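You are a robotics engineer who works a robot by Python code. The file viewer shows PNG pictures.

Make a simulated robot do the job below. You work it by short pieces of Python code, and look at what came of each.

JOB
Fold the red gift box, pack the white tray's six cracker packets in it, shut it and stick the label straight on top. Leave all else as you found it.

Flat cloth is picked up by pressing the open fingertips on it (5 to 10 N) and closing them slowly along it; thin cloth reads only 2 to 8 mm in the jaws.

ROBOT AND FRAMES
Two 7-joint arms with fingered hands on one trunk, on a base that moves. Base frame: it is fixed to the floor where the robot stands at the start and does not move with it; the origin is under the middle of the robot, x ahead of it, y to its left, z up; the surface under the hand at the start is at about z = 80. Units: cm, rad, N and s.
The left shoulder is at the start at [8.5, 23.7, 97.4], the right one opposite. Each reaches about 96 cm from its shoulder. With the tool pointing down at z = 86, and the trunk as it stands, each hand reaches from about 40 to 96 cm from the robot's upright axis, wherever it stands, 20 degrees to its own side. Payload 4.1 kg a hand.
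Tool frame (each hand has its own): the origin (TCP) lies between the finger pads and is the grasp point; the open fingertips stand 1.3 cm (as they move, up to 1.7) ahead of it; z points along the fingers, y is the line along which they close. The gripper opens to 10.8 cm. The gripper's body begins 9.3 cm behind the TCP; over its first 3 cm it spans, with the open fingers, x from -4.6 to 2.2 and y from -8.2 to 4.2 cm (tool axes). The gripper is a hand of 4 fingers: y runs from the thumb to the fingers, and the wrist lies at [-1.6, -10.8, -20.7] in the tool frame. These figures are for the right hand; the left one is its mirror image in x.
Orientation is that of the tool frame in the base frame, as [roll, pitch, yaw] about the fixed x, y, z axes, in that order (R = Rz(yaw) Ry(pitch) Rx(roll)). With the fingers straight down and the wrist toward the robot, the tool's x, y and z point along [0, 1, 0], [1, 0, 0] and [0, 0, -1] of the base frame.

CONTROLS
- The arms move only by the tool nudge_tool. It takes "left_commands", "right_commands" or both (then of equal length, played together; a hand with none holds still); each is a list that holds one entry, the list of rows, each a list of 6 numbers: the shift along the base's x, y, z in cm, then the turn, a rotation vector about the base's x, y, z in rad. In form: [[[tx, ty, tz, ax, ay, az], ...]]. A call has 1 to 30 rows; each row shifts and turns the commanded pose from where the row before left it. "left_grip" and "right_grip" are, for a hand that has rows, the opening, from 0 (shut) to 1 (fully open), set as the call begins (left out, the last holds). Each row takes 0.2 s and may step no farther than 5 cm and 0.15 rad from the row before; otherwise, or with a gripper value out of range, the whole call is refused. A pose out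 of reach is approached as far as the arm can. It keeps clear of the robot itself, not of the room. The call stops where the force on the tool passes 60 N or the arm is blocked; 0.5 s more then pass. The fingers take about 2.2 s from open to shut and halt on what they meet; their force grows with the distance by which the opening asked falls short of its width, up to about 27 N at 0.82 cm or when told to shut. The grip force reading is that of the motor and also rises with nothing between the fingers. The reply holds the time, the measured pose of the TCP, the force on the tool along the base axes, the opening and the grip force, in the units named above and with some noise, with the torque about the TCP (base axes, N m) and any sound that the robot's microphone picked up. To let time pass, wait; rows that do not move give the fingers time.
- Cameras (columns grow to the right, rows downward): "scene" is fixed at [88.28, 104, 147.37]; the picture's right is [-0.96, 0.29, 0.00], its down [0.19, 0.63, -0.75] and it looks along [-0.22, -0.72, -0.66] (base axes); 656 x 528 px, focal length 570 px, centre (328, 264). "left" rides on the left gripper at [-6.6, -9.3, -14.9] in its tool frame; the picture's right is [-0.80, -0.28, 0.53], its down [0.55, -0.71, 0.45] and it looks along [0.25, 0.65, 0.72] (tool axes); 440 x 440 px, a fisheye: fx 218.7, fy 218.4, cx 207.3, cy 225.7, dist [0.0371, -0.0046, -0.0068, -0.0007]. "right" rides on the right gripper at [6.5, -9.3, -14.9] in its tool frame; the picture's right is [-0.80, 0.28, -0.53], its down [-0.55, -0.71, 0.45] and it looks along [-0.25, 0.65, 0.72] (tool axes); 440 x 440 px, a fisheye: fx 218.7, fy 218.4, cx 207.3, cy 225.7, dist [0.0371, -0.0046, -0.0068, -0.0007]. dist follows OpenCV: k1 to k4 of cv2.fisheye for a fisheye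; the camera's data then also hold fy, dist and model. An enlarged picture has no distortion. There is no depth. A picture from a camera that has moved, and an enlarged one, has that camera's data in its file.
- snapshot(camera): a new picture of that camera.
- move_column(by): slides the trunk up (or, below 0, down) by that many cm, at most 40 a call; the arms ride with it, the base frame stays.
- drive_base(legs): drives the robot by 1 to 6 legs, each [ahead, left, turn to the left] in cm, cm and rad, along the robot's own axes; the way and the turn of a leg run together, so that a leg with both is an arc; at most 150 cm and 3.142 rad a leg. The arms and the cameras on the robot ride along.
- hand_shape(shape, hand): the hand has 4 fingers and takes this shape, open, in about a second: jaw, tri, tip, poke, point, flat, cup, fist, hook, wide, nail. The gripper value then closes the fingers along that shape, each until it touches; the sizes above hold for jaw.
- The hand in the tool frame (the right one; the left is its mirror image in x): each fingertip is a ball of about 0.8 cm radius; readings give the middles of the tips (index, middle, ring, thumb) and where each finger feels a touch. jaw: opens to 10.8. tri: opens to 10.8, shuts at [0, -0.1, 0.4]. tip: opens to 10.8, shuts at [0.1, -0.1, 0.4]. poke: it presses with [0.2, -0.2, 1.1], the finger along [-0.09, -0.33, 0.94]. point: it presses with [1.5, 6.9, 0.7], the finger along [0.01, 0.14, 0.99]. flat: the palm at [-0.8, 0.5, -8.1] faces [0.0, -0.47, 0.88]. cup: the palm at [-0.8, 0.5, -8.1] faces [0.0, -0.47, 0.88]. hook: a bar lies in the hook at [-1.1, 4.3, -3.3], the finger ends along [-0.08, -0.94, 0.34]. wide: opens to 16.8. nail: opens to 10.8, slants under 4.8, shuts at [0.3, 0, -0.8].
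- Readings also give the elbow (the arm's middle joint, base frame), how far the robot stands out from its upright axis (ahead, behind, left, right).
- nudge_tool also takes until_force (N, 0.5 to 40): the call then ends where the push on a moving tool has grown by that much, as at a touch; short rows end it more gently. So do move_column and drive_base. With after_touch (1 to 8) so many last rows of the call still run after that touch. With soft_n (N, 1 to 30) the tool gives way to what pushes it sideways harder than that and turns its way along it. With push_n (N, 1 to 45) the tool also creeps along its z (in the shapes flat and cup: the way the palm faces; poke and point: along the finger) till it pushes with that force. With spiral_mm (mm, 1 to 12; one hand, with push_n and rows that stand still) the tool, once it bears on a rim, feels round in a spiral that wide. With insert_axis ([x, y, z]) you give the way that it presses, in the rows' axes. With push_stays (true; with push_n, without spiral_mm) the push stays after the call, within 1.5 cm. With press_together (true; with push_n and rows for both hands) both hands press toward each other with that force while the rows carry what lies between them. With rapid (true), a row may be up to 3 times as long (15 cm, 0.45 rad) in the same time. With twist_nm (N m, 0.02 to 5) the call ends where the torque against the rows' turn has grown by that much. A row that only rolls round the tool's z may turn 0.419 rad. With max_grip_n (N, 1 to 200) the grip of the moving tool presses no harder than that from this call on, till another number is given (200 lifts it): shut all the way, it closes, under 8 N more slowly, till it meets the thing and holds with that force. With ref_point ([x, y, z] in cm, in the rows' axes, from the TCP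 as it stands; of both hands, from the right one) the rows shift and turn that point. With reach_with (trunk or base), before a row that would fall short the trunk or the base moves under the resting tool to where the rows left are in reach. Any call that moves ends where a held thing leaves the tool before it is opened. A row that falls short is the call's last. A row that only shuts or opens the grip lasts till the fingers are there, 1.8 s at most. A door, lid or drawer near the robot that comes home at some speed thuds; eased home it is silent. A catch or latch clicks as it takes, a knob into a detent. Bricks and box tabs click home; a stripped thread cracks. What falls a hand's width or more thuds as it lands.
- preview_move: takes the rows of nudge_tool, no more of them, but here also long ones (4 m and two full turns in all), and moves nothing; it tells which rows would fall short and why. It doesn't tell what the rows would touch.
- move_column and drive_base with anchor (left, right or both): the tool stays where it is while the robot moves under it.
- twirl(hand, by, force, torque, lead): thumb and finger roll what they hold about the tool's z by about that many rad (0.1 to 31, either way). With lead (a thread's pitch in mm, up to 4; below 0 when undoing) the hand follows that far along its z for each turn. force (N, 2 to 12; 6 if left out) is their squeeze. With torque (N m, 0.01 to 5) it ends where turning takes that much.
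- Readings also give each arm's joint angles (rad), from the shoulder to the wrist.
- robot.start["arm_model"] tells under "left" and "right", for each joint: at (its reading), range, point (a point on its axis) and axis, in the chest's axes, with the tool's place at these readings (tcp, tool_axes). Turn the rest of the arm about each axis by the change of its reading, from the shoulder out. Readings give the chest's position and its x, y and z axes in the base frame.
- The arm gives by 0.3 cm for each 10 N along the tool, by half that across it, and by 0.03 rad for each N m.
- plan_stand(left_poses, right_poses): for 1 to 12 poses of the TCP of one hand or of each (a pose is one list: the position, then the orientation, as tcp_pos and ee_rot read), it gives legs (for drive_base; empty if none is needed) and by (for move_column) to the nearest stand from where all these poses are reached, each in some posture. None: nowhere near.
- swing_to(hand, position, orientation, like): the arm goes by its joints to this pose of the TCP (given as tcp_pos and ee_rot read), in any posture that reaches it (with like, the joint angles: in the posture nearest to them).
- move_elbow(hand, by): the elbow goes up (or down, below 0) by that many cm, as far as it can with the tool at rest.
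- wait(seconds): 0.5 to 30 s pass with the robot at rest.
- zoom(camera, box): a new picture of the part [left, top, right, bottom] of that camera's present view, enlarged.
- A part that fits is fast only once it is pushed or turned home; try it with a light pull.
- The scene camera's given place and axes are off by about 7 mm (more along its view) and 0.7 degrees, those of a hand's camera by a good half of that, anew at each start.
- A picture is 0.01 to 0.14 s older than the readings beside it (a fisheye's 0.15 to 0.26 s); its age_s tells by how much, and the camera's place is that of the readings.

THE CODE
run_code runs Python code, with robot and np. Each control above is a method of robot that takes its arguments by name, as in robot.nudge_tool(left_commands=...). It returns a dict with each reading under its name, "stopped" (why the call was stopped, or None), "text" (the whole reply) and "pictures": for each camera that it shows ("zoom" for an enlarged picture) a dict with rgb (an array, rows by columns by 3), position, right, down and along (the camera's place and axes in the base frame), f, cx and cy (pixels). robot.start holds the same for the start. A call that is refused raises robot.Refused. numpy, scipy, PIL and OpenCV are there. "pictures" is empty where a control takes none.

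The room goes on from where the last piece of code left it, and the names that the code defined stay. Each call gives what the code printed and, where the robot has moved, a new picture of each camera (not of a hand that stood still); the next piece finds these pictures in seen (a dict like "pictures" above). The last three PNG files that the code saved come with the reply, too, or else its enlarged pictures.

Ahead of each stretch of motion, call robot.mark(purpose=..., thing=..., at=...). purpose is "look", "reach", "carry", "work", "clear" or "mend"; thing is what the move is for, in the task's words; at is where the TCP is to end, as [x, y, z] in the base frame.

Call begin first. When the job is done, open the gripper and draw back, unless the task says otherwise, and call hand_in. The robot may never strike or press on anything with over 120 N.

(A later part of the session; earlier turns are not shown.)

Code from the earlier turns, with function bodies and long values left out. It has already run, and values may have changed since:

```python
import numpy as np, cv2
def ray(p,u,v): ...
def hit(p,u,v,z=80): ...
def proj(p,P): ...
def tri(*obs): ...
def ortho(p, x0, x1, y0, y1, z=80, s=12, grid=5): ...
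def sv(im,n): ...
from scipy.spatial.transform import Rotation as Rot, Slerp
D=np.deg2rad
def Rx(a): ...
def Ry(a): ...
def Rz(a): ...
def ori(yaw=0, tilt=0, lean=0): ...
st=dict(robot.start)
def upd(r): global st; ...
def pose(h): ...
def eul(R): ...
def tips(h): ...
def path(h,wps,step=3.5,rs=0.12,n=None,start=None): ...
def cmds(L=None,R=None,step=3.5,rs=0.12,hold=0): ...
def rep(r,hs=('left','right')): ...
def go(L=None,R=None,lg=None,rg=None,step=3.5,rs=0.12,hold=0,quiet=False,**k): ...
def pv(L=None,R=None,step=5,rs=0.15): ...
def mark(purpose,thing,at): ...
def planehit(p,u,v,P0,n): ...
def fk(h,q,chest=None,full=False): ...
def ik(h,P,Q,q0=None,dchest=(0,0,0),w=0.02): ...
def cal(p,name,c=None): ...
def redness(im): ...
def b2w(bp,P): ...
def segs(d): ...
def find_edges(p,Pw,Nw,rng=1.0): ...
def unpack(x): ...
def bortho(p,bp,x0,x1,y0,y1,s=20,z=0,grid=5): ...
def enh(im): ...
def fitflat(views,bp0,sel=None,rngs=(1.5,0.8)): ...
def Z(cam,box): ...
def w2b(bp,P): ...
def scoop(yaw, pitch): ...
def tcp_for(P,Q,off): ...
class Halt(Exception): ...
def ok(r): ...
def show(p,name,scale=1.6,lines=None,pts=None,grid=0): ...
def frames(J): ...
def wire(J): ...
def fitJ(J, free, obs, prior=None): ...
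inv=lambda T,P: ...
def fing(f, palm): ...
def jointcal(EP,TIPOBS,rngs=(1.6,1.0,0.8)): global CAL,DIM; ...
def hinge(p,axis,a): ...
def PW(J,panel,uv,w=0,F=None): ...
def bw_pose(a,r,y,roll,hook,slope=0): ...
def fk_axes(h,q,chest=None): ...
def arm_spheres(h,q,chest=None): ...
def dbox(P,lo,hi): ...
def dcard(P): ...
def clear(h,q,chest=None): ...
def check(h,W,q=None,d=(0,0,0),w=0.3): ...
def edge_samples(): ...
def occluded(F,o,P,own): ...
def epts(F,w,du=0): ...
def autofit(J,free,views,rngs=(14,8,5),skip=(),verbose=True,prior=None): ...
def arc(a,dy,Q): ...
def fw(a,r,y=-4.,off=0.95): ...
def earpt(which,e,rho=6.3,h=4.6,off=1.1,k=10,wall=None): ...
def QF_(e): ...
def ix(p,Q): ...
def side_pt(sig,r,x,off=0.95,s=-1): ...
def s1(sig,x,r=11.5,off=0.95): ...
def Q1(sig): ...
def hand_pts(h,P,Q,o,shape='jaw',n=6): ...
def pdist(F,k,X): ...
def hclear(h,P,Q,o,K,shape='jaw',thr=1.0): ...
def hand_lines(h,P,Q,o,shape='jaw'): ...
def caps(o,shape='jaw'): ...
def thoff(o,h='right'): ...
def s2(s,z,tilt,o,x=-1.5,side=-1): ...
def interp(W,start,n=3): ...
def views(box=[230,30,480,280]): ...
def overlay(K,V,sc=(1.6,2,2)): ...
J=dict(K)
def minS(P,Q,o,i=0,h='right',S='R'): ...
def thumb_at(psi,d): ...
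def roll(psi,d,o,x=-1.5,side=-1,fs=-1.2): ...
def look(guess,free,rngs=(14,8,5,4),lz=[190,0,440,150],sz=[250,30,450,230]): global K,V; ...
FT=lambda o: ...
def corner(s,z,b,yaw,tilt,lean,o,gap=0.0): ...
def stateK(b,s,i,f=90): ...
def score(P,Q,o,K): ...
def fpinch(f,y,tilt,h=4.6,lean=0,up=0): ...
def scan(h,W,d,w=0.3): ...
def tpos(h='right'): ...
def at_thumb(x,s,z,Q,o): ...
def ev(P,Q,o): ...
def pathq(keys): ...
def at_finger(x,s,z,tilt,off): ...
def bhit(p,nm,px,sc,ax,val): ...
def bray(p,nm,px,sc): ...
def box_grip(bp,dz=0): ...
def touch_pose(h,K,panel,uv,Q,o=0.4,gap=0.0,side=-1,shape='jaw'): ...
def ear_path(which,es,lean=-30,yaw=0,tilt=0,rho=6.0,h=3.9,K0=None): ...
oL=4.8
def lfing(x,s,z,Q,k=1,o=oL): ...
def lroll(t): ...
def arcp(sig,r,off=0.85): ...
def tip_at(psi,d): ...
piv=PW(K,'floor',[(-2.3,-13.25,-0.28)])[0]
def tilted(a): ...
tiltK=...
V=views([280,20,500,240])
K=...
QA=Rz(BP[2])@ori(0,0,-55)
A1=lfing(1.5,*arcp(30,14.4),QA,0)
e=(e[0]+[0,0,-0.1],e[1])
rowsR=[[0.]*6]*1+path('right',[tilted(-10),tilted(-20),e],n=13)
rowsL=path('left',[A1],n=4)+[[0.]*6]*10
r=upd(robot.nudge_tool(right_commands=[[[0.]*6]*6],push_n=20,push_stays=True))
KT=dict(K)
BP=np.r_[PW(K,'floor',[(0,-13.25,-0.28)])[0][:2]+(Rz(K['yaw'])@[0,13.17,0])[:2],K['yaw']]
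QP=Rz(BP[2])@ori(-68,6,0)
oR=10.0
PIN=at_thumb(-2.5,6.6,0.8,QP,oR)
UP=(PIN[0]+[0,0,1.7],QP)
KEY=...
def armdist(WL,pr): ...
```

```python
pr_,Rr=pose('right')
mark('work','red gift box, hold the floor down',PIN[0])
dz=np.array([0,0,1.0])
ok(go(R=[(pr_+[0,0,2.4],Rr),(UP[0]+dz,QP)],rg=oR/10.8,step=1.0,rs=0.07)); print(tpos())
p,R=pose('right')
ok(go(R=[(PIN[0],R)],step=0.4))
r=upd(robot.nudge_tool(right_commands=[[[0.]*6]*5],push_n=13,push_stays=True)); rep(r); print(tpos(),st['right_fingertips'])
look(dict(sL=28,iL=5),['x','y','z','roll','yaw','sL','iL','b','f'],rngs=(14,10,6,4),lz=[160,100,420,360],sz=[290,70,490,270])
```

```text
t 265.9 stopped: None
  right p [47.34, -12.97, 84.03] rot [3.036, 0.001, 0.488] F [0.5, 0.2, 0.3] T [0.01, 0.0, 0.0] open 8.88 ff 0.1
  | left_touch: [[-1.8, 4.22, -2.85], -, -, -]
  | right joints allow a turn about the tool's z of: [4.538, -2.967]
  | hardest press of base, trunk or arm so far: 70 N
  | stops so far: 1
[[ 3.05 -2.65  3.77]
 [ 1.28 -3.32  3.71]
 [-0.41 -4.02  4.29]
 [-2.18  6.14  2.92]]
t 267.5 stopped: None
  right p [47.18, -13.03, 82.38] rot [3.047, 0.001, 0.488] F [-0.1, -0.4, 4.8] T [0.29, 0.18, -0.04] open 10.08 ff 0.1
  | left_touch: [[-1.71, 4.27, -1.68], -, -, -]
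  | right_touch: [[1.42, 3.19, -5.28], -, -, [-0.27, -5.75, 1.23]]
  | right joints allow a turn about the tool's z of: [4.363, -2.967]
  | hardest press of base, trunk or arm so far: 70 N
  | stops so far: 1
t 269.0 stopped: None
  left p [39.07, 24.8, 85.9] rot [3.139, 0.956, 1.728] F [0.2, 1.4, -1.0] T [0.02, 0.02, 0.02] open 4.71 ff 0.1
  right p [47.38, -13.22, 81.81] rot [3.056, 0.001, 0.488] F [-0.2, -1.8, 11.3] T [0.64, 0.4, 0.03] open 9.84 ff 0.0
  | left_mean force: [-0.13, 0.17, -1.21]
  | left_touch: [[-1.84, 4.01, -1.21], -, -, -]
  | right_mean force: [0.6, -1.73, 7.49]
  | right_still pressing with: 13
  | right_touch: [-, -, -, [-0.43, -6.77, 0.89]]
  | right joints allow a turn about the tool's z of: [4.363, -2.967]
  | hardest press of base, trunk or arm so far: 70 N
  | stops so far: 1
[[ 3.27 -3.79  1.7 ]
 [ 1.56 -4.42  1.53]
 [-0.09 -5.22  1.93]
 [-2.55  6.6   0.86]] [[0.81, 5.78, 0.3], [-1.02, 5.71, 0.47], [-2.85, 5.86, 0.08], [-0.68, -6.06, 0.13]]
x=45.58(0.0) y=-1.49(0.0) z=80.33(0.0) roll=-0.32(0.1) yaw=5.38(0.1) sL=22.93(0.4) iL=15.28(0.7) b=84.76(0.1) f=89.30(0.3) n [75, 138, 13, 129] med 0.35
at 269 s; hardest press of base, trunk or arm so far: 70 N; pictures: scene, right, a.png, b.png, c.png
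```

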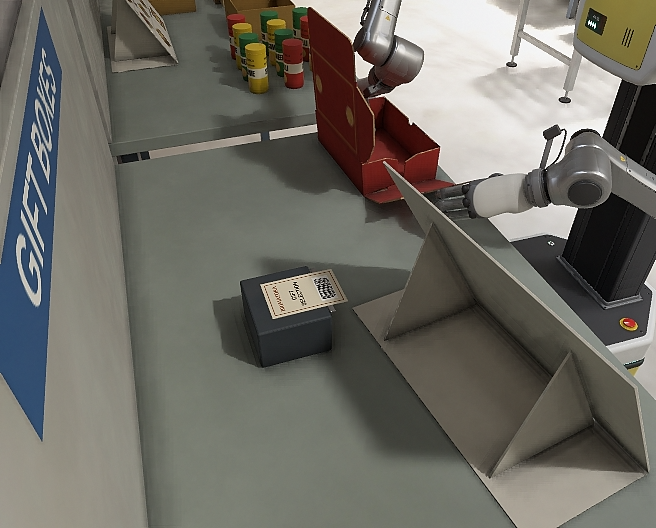

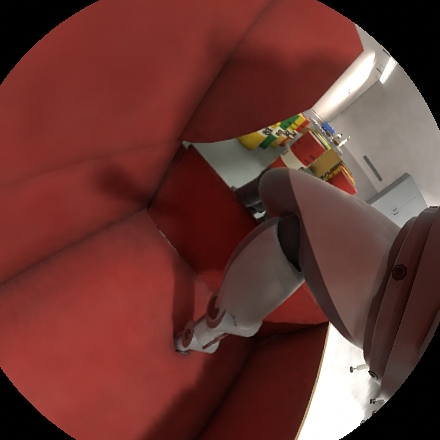

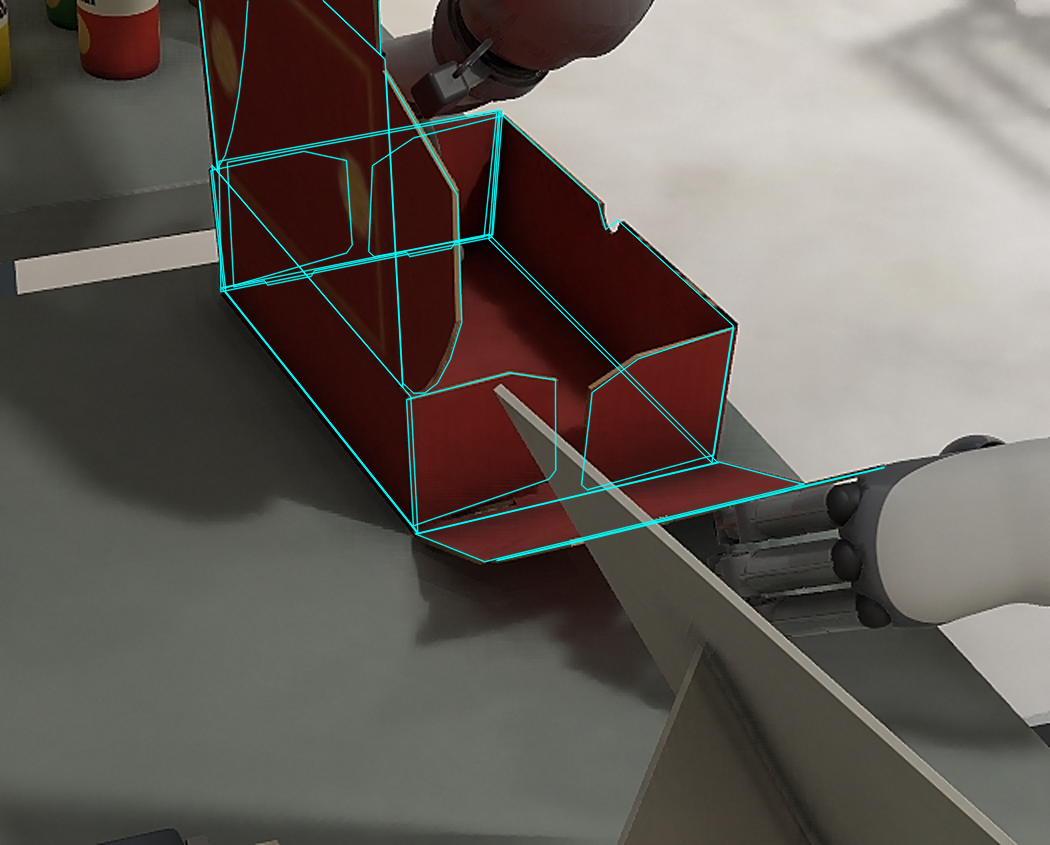

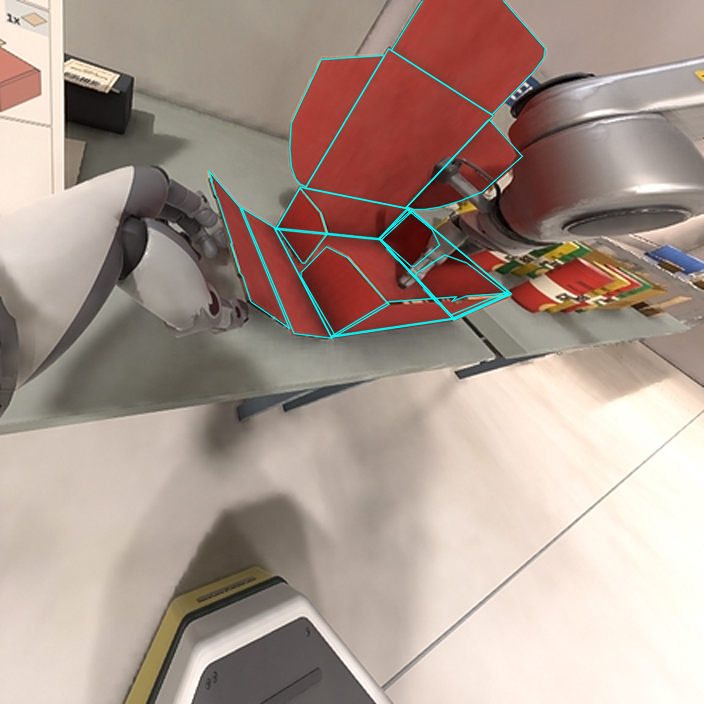

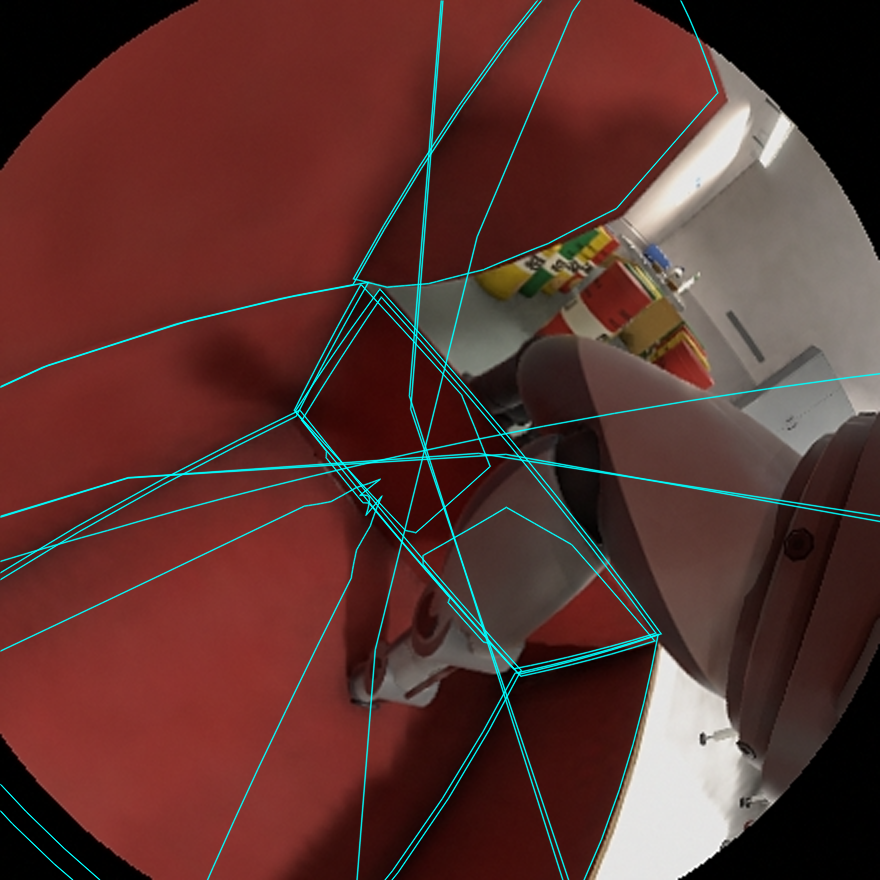

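```python
J.update(K); J.update(z=80.25,roll=0); BP=np.array([J['x'],J['y'],J['yaw']])
def chainp(sig,i,d,off=0.85):
    u=lambda a:np.array([-np.cos(D(a)),np.sin(D(a))]); n=np.array([-np.sin(D(sig+i)),-np.cos(D(sig+i))])
    return np.array([0.1,-0.28])+7.92*u(sig)+0.6*u(sig+i/2)+d*u(sig+i)+off*n
KEY=[(33,15,lfing(1.2,*chainp(33,15,5.2),lroll(0.03),0)),(46,15,lfing(0.8,*chainp(46,15,4.5),lroll(0.2),0)),(60,15,lfing(0,*chainp(60,15,4.3),lroll(0.47),0)),(75,16,lfing(-0.8,*chainp(75,16,4.4),lroll(0.76),0)),(90,20,lfing(-0.5,*chainp(90,20,4.6),lroll(1),0))]
for sL,iL,(P,Q) in KEY:
    K=dict(J); K.update(sL=sL,iL=iL); print(sL,iL,w2b(BP,P)[0].round(1),hclear('left',P,Q,oL,K,thr=1.2))
W=[k[2] for k in KEY]; check('left',W); r=pv(L=W)
if 'every row' in r['text']:
    mark('work','red gift box, fold the left side wall up',W[-1][0])
    ok(go(L=W,step=1.2,rs=0.1,hold=2))
    look(dict(sL=88,iL=22,eFL=90,eBL=92),['x','y','yaw','sL','iL','b','f'],rngs=(14,10,6,4),lz=[120,100,400,380],sz=[290,70,490,270])
```

```text
33 15 [-2.  25.3  7.1] {'iL': ('ix3', -0.1)}
46 15 [-1.9 23.5  8.3] {'iL': ('ix3', -0.1)}
60 15 [-1.7 21.6  9.4] {'iL': ('ix3', -0.2)}
75 16 [-1.1 18.8 10.6] {'iL': ('ix3', -0.2)}
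90 20 [ 0.4 15.1 11.3] {'iL': ('mi3', -0.3)}
[41.26 23.53 87.42] err 0.0 [ 0.18  0.68 -0.14  2.1   1.05 -0.95  0.9 ] elb [-2. 49. 86.] wr [29. 41. 98.] {'tubes': 74.4, 'table': 8.8, 'card': 9.3}
[41.44 21.7  88.62] err 0.0 [ 0.22  0.71 -0.15  2.06  1.22 -0.89  0.58] elb [-1. 50. 87.] wr [31. 40. 98.] {'tubes': 72.2, 'table': 10.4, 'card': 10.8}
[41.84 19.84 89.71] err 0.0 [ 0.31  0.68 -0.12  1.96  1.52 -0.97  0.01] elb [ 3. 49. 88.] wr [34. 40. 98.] {'tubes': 69.4, 'table': 11.9, 'card': 12.2}
[42.71 17.15 90.89] err 0.0 [ 0.45  0.63 -0.11  1.83  1.71 -1.15 -0.5 ] elb [ 8. 46. 89.] wr [ 39.  38. 100.] {'tubes': 65.7, 'table': 10.8, 'card': 9.3}
[44.56 13.55 91.62] err 0.0 [ 0.6   0.58 -0.17  1.7   1.77 -1.31 -0.85] elb [13. 43. 91.] wr [ 44.  35. 102.] {'tubes': 61.3, 'table': 9.3, 'card': 7.1}
every row is in reach
left fingertips at the last pose, as now bent (base frame): [[44.1, 10.9, 93.1], [45.9, 11.0, 93.1], [47.8, 11.4, 93.5], [44.8, 16.1, 89.5]]
t 273.5 stopped: None
  left p [44.63, 13.79, 91.54] rot [2.512, 0.002, 0.097] F [0.0, 1.7, 1.1] T [-0.03, 0.0, 0.03] open 4.65 ff 0.0
  | left_mean force: [0.23, 2.0, -0.08]
  | left_touch: [[-0.43, 3.26, 1.34], -, -, -]
  | right_mean force: [-2.51, 2.35, 13.05]
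  | right_still pressing with: 13
  | right_touch: [-, -, -, [-0.35, -6.38, 0.96]]
  | left joints allow a turn about the tool's z of: [2.443, -3.316]
  | hardest press of base, trunk or arm so far: 70 N
  | stops so far: 1
x=45.72(0.0) y=-1.68(0.0) yaw=4.96(0.1) sL=90.35(1.1) iL=18.54(7.3) b=84.59(0.1) f=88.46(0.2) n [70, 86, 12, 70] med 0.39
at 273 s; hardest press of base, trunk or arm so far: 70 N; pictures: scene, left, a.png, b.png, c.png
```

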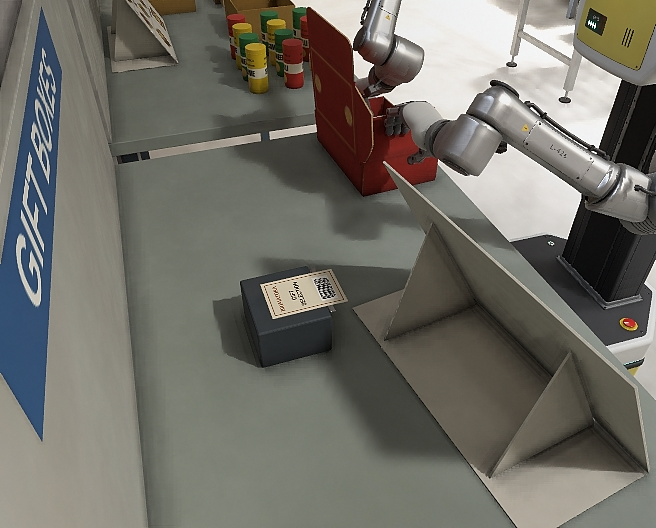

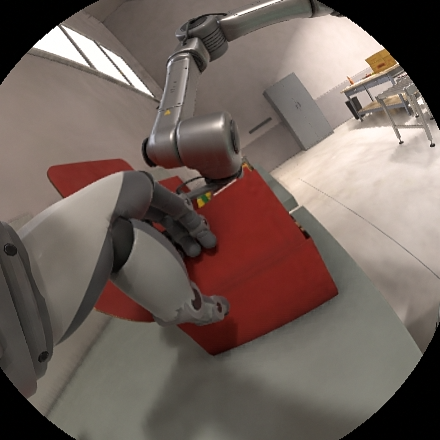

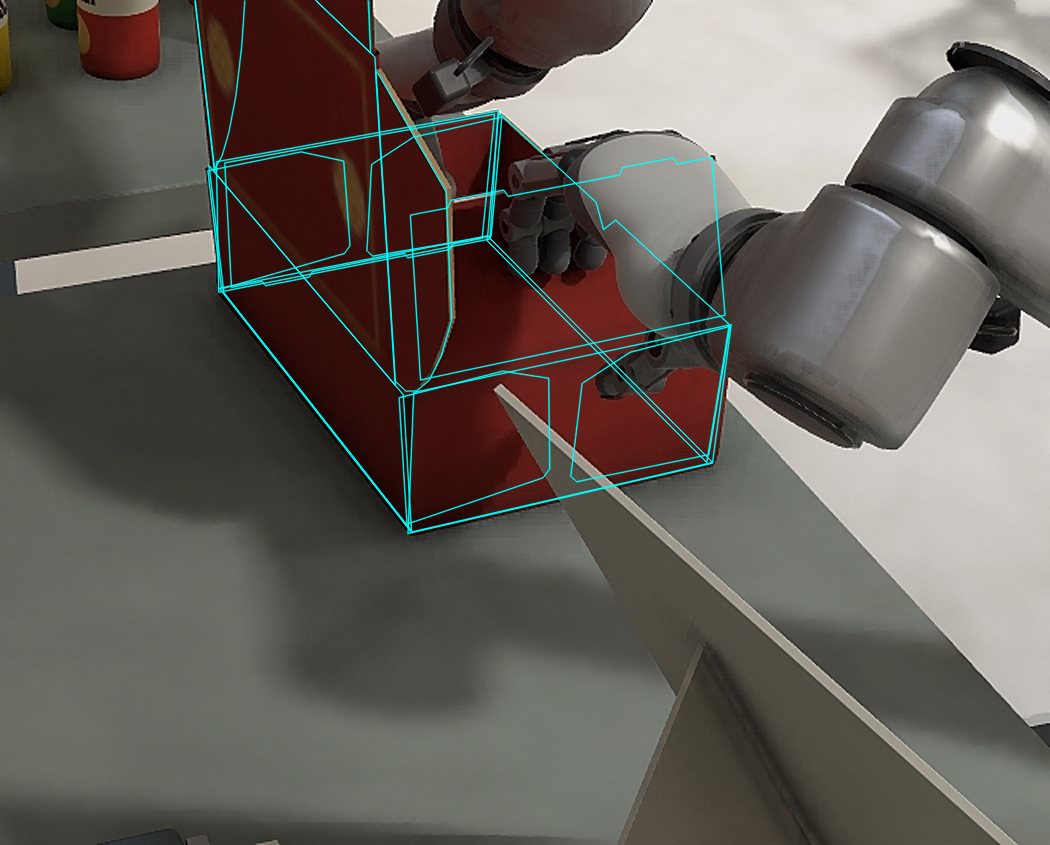

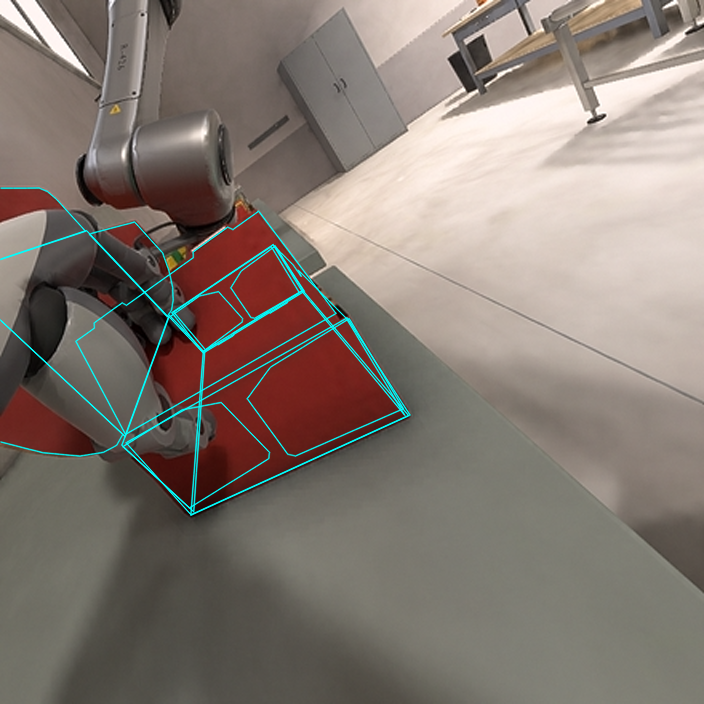

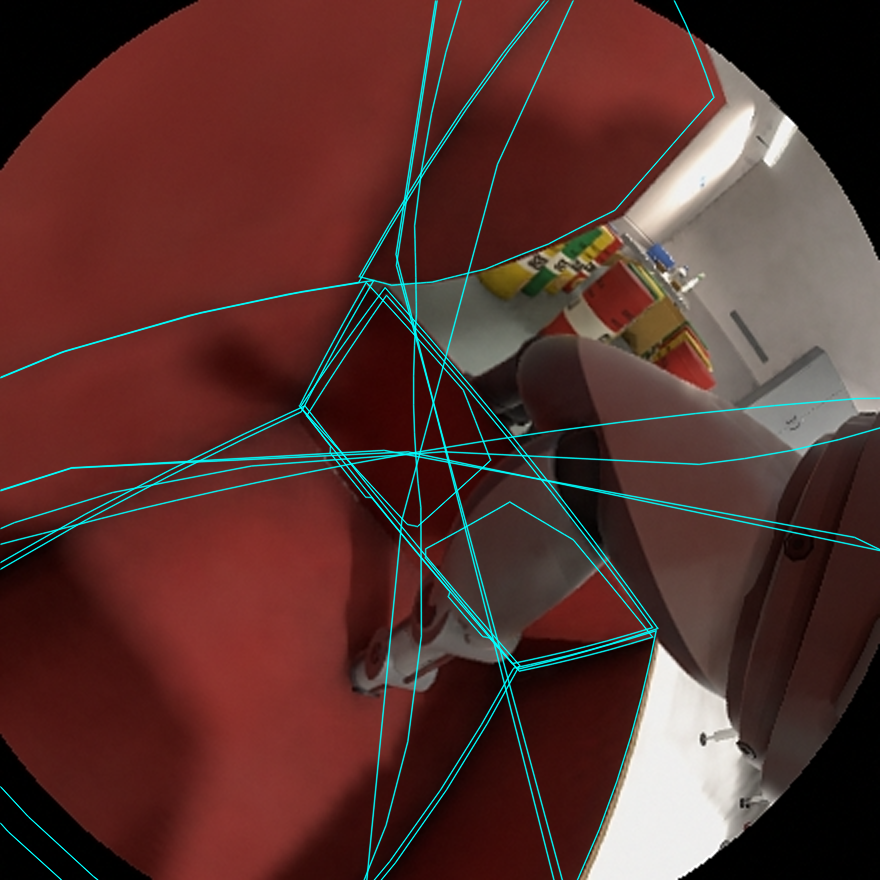

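```python
J.update(K); BP=np.array([J['x'],J['y'],J['yaw']])
print(J); print(BP)
import inspect
print(st.keys())
```

```text
{'x': 45.724796563462654, 'y': -1.6763767798608413, 'z': 80.25, 'roll': 0, 'pitch': 0, 'yaw': 4.964105974578286, 'f': 88.4607436596633, 'b': 84.58865629919279, 'l': 0, 't': 1.3948376993056706, 'dL': 0.14559677851120537, 'dR': 41.601341455562654, 'eFL': 90, 'eFR': 90, 'eBL': 92, 'eBR': 90, 'sL': 90.34522514329069, 'sR': 90, 'iL': 18.53694307665913, 'iR': 180}
[45.72 -1.68  4.96]
dict_keys(['stopped', 'text', 'time', 'left_tcp_pos', 'left_ee_rot', 'left_ft_force', 'left_wrist_torque', 'left_opening', 'left_finger_force', 'left_shape', 'left_fingertips', 'left_joint angles', 'left_elbow', 'right_tcp_pos', 'right_ee_rot', 'right_ft_force', 'right_wrist_torque', 'right_opening', 'right_finger_force', 'right_shape', 'right_fingertips', 'right_joint angles', 'right_elbow', 'trunk travel left (down, up)', 'robot x, y, heading', 'stands out', 'chest position', 'chest axes', 'pictures', 'arm_model', "left joints allow a turn about the tool's z of", 'stopped in row 8 (left hand)', 'left_mean force', 'left_still pressing with', 'right_mean force', "right joints allow a turn about the tool's z of", 'right_touch', 'stopped in row 9 (right hand)', 'stopped in row 8 (right hand)', 'stopped in row 5 (right hand)', 'right_still pressing with', 'stopped in row 2 (right hand)', 'left_touch', 'the right forearm leant on something, up to 71 N', 'hardest press of base, trunk or arm so far', 'stops so far', 'stopped in row 12 (right hand)', 'the right forearm leant on something, up to 43 N', 'stopped in row 7 (right hand)', 'heard', 'left hand out of reach, approached as far as the arm can'])
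at 273 s; hardest press of base, trunk or arm so far: 70 N; pictures: none, as the robot has not moved
```

```python
V=views([230,30,480,280]); overlay(J,V)
WL=[lfing(0.8,*tip_at(p,d),Rz(BP[2])@ori(-90,t,0)) for p,d,t in [(35,4.9,33),(60,4.9,27),(90,4.9,18),(120,5.1,7),(140,5.7,-1),(152,6.3,-4)]]
for P,Q in WL: print(P.round(2))
r=pv(L=WL)
print(armdist(WL,pose('right')))
for (P,Q),psi in zip(WL,(35,60,90,120,140,152)):
    K2=dict(J); K2['iL']=psi; print(psi,hclear('left',P,Q,oL,K2))
```

```text
[44.34 11.95 91.64]
[44.49 10.24 90.6 ]
[44.58  9.14 88.66]
[44.59  9.13 86.49]
[44.55  9.56 84.82]
[44.5  10.11 83.58]
every row is in reach
left fingertips at the last pose, as now bent (base frame): [[44.0, 6.8, 83.0], [45.9, 6.9, 83.0], [47.7, 7.0, 83.4], [44.7, 13.2, 83.6]]
[6.0, 4.1, 2.9, 3.4, 2.7, 3.2]
35 {'iL': ('ix3', -0.2)}
60 {'sL': ('th2', 0.7), 'iL': ('ix3', -0.2)}
90 {'eFL': ('th2', 0.5), 'eBL': ('th2', 0.6), 'sL': ('th2', -0.2), 'iL': ('ix3', -0.2)}
120 {'eFL': ('th2', 0.3), 'eBL': ('th2', 0.7), 'sL': ('th2', -0.1), 'iL': ('ix3', -0.1)}
140 {'eFL': ('th2', 0.8), 'sL': ('th2', 0.5), 'iL': ('mi3', -0.0)}
152 {'iL': ('ix3', 0.0)}
at 273 s; hardest press of base, trunk or arm so far: 70 N; pictures: scene, a.png, b.png, c.png
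```

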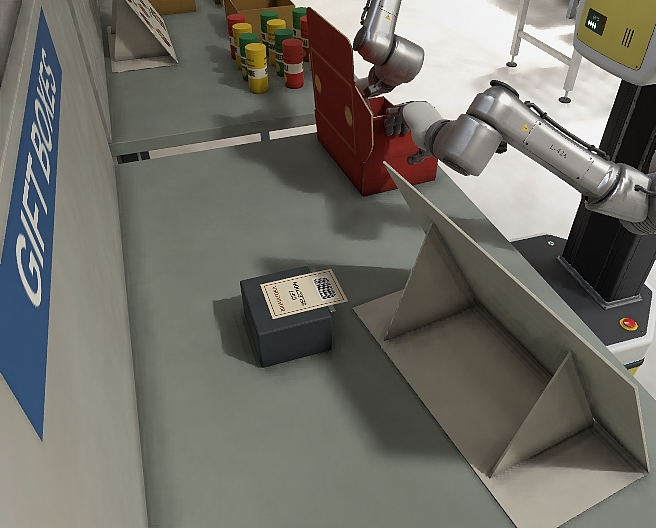

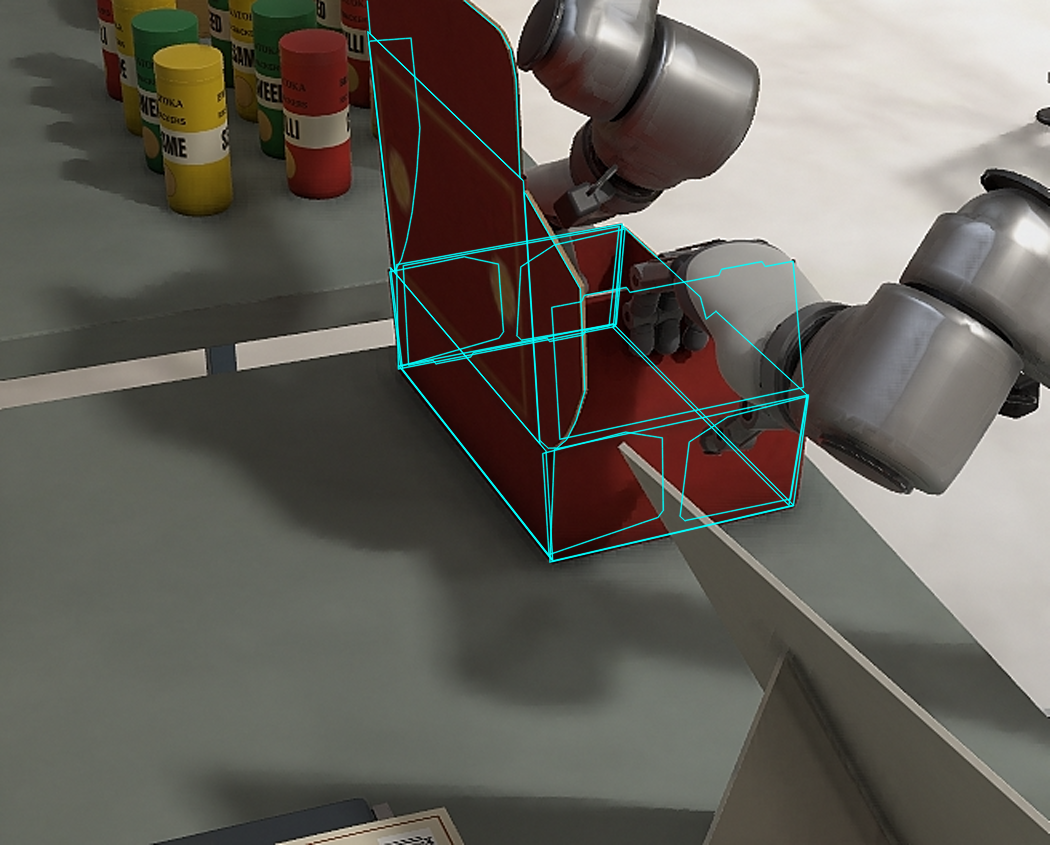

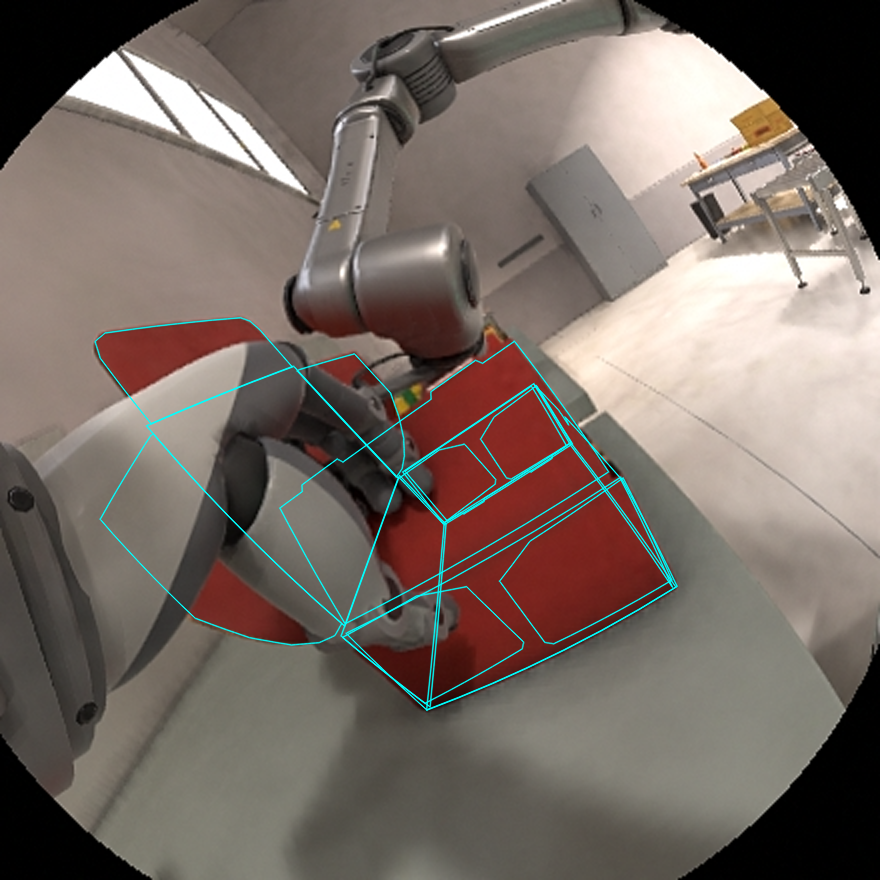

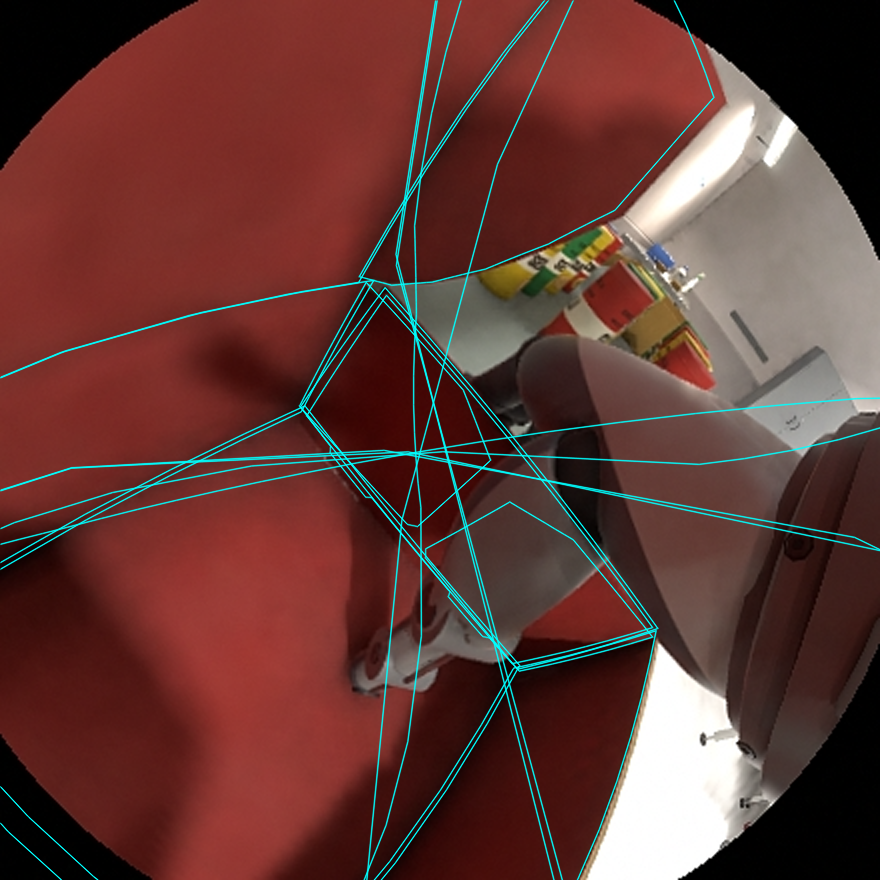

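```python
mark('work','red gift box (left inner wall)',WL[3][0])
r=ok(go(L=WL[:4],step=1.2,rs=0.07))
look(dict(iL=120),['x','y','yaw','f','b','sL','iL'],lz=[150,120,400,370],sz=[290,60,470,220])
print({k:round(v,1) for k,v in K.items()})
```

```text
t 275.8 stopped: None
  left p [44.75, 9.08, 86.96] rot [3.027, -0.004, 0.085] F [-1.0, 4.1, 6.0] T [-0.01, -0.02, -0.02] open 4.77 ff 2.4
  | left_touch: [-, [0.78, 2.77, 1.21], -, [0.28, -2.64, 0.48]]
  | right_still pressing with: 13
  | right_touch: [-, -, -, [-0.36, -6.42, 0.98]]
  | left joints allow a turn about the tool's z of: [2.094, -1.745]
  | hardest press of base, trunk or arm so far: 70 N
  | stops so far: 1
x=45.74(0.0) y=-1.70(0.0) yaw=5.07(0.1) f=89.75(0.2) b=85.46(0.1) sL=90.08(0.4) iL=123.52(0.6) n [67, 91, 8, 62] med 0.51
{'x': 45.7, 'y': -1.7, 'z': 80.2, 'roll': 0, 'pitch': 0, 'yaw': 5.1, 'f': 89.7, 'b': 85.5, 'l': 0, 't': 1.4, 'dL': 0.1, 'dR': 41.6, 'eFL': 90, 'eFR': 90, 'eBL': 92, 'eBR': 90, 'sL': 90.1, 'sR': 90, 'iL': 123.5, 'iR': 180}
at 276 s; hardest press of base, trunk or arm so far: 70 N; pictures: scene, left, a.png, b.png, c.png
```

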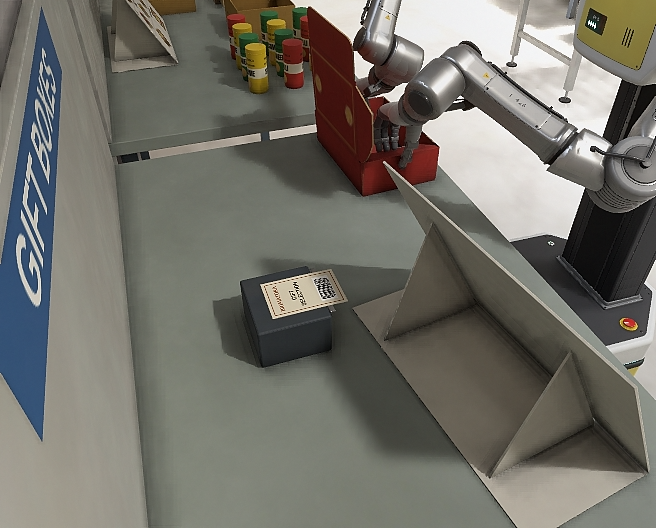

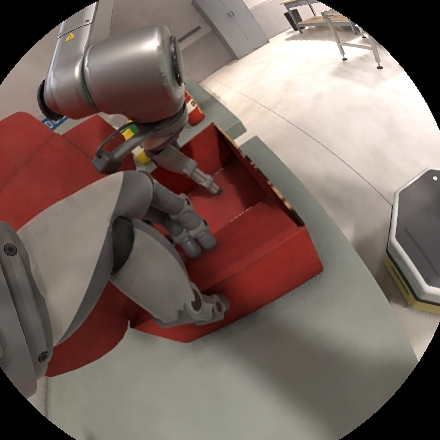

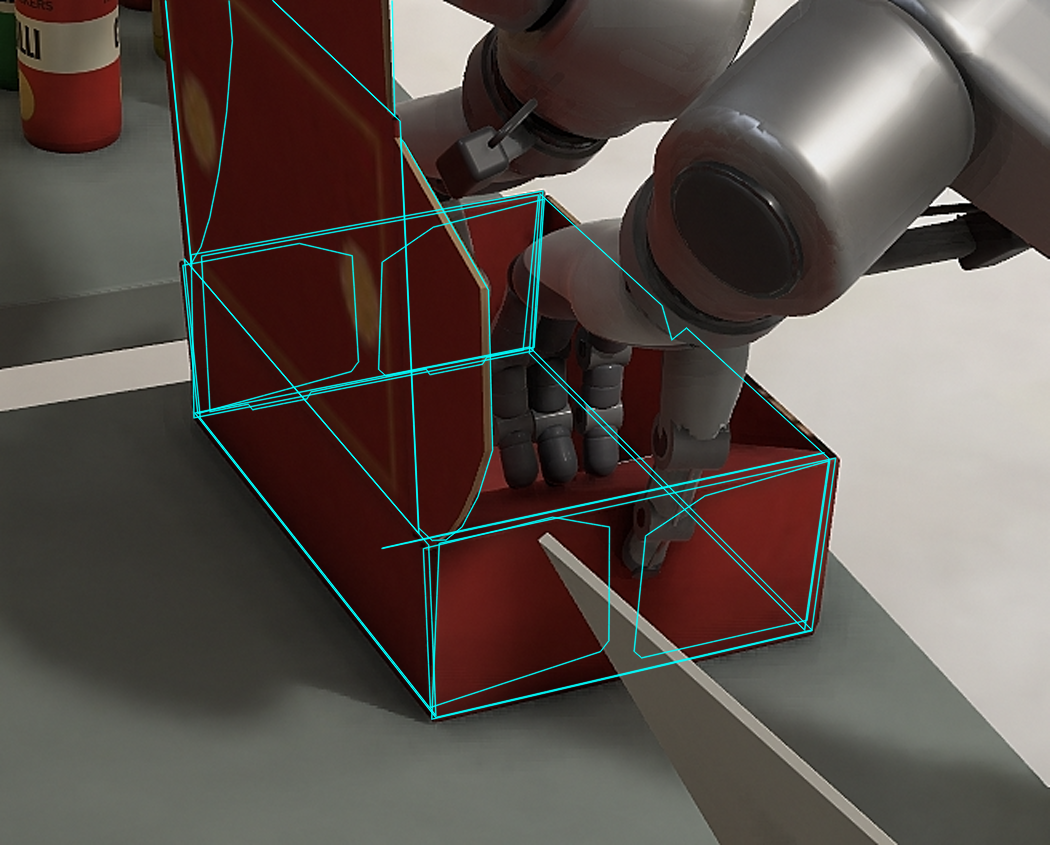

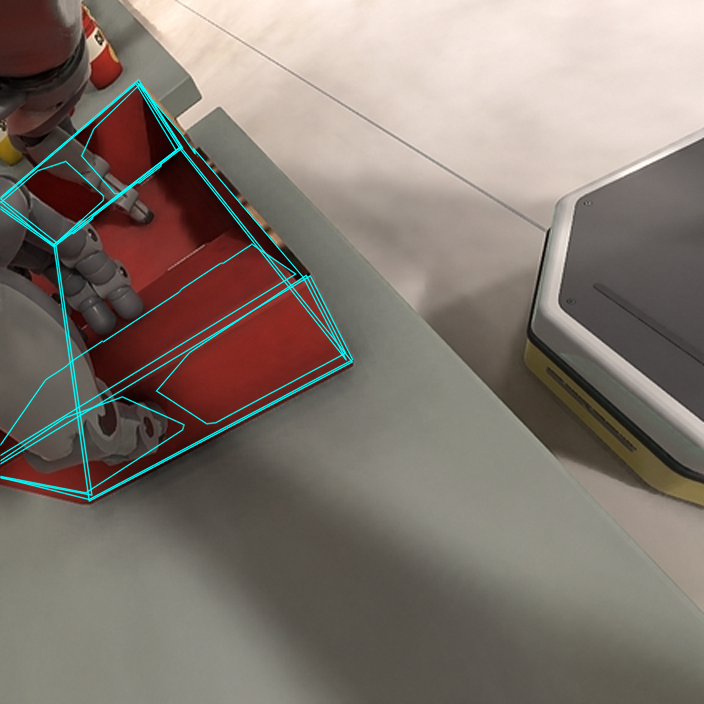

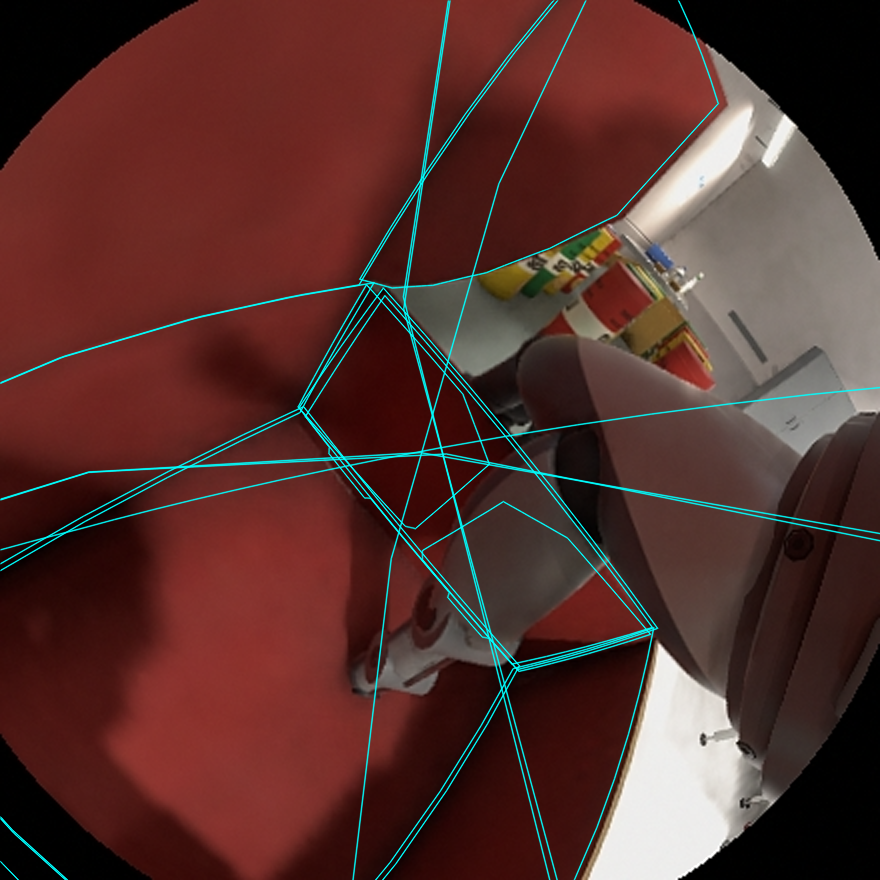

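```python
J.update({k:K[k] for k in ('x','y','yaw','f','b')}); BP=np.array([J['x'],J['y'],J['yaw']])
Q=Rz(BP[2])@ori(-90,-5,0)
WL=[lfing(0.8,*tip_at(p,d),Rz(BP[2])@ori(-90,t,0)) for p,d,t in [(140,5.7,-1),(152,6.3,-4)]]
for P,Q_ in WL: print(P, w2b(BP,P))
Pp=b2w(BP,[-0.2,13.17-0.65,1.95])[0]
K2=dict(J); K2['iL']=180;K2['sL']=90
print(Pp,hclear('left',Pp,Q,1.1,K2))
print(w2b(BP,tips('left')))
off=np.array([44.75,9.08,86.96])-np.array([44.59,9.13,86.49]); print(off)
WL=[(P+[0,0,0.25],Q_) for P,Q_ in WL]
mark('work','red gift box (left inner wall)',WL[-1][0])
r=ok(go(L=WL,step=1.0,rs=0.06))
print(w2b(BP,tips('left')))
look(dict(iL=152),['x','y','yaw','f','b','sL','iL'],lz=[150,120,400,370],sz=[290,60,470,220])
```

```text
[44.54  9.53 84.82] [[-0.2  11.29  4.52]]
[44.49 10.08 83.58] [[-0.2  11.85  3.28]]
[44.43 10.75 82.25] {'floor': ('ix3', 0.5), 'eFL': ('th2', 0.1), 'eBL': ('mi3', 0.4), 'sL': ('th2', -0.2), 'iL': ('th2', 0.4), 'table': ('ix3', 0.8)}
[[-0.82  7.76  6.54]
 [ 0.98  7.81  6.68]
 [ 2.65  8.04  6.97]
 [ 0.33 13.95  6.  ]]
[ 0.16 -0.05  0.47]
t 277.1 stopped: None
  left p [44.5, 9.85, 83.54] rot [-3.083, 0.007, 0.083] F [0.2, -0.6, 2.4] T [-0.07, -0.02, -0.05] open 4.63 ff 0.2
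  | left_touch: [-, [0.78, 2.69, 1.01], [2.7, 2.14, 0.39], -]
  | right_still pressing with: 13
  | right_touch: [-, -, -, [-0.42, -6.57, 0.97]]
  | left joints allow a turn about the tool's z of: [1.745, -1.571]
  | hardest press of base, trunk or arm so far: 70 N
  | stops so far: 1
[[-1.16  8.46  2.74]
 [ 0.82  8.51  2.71]
 [ 2.46  8.81  3.04]
 [ 0.01 14.5   3.04]]
x=45.86(0.0) y=-1.64(0.0) yaw=5.10(0.1) f=89.23(0.2) b=86.46(0.1) sL=90.11(0.5) iL=149.95(15.2) n [88, 79, 3, 44] med 0.77
at 277 s; hardest press of base, trunk or arm so far: 70 N; pictures: scene, left, a.png, b.png, c.png
```

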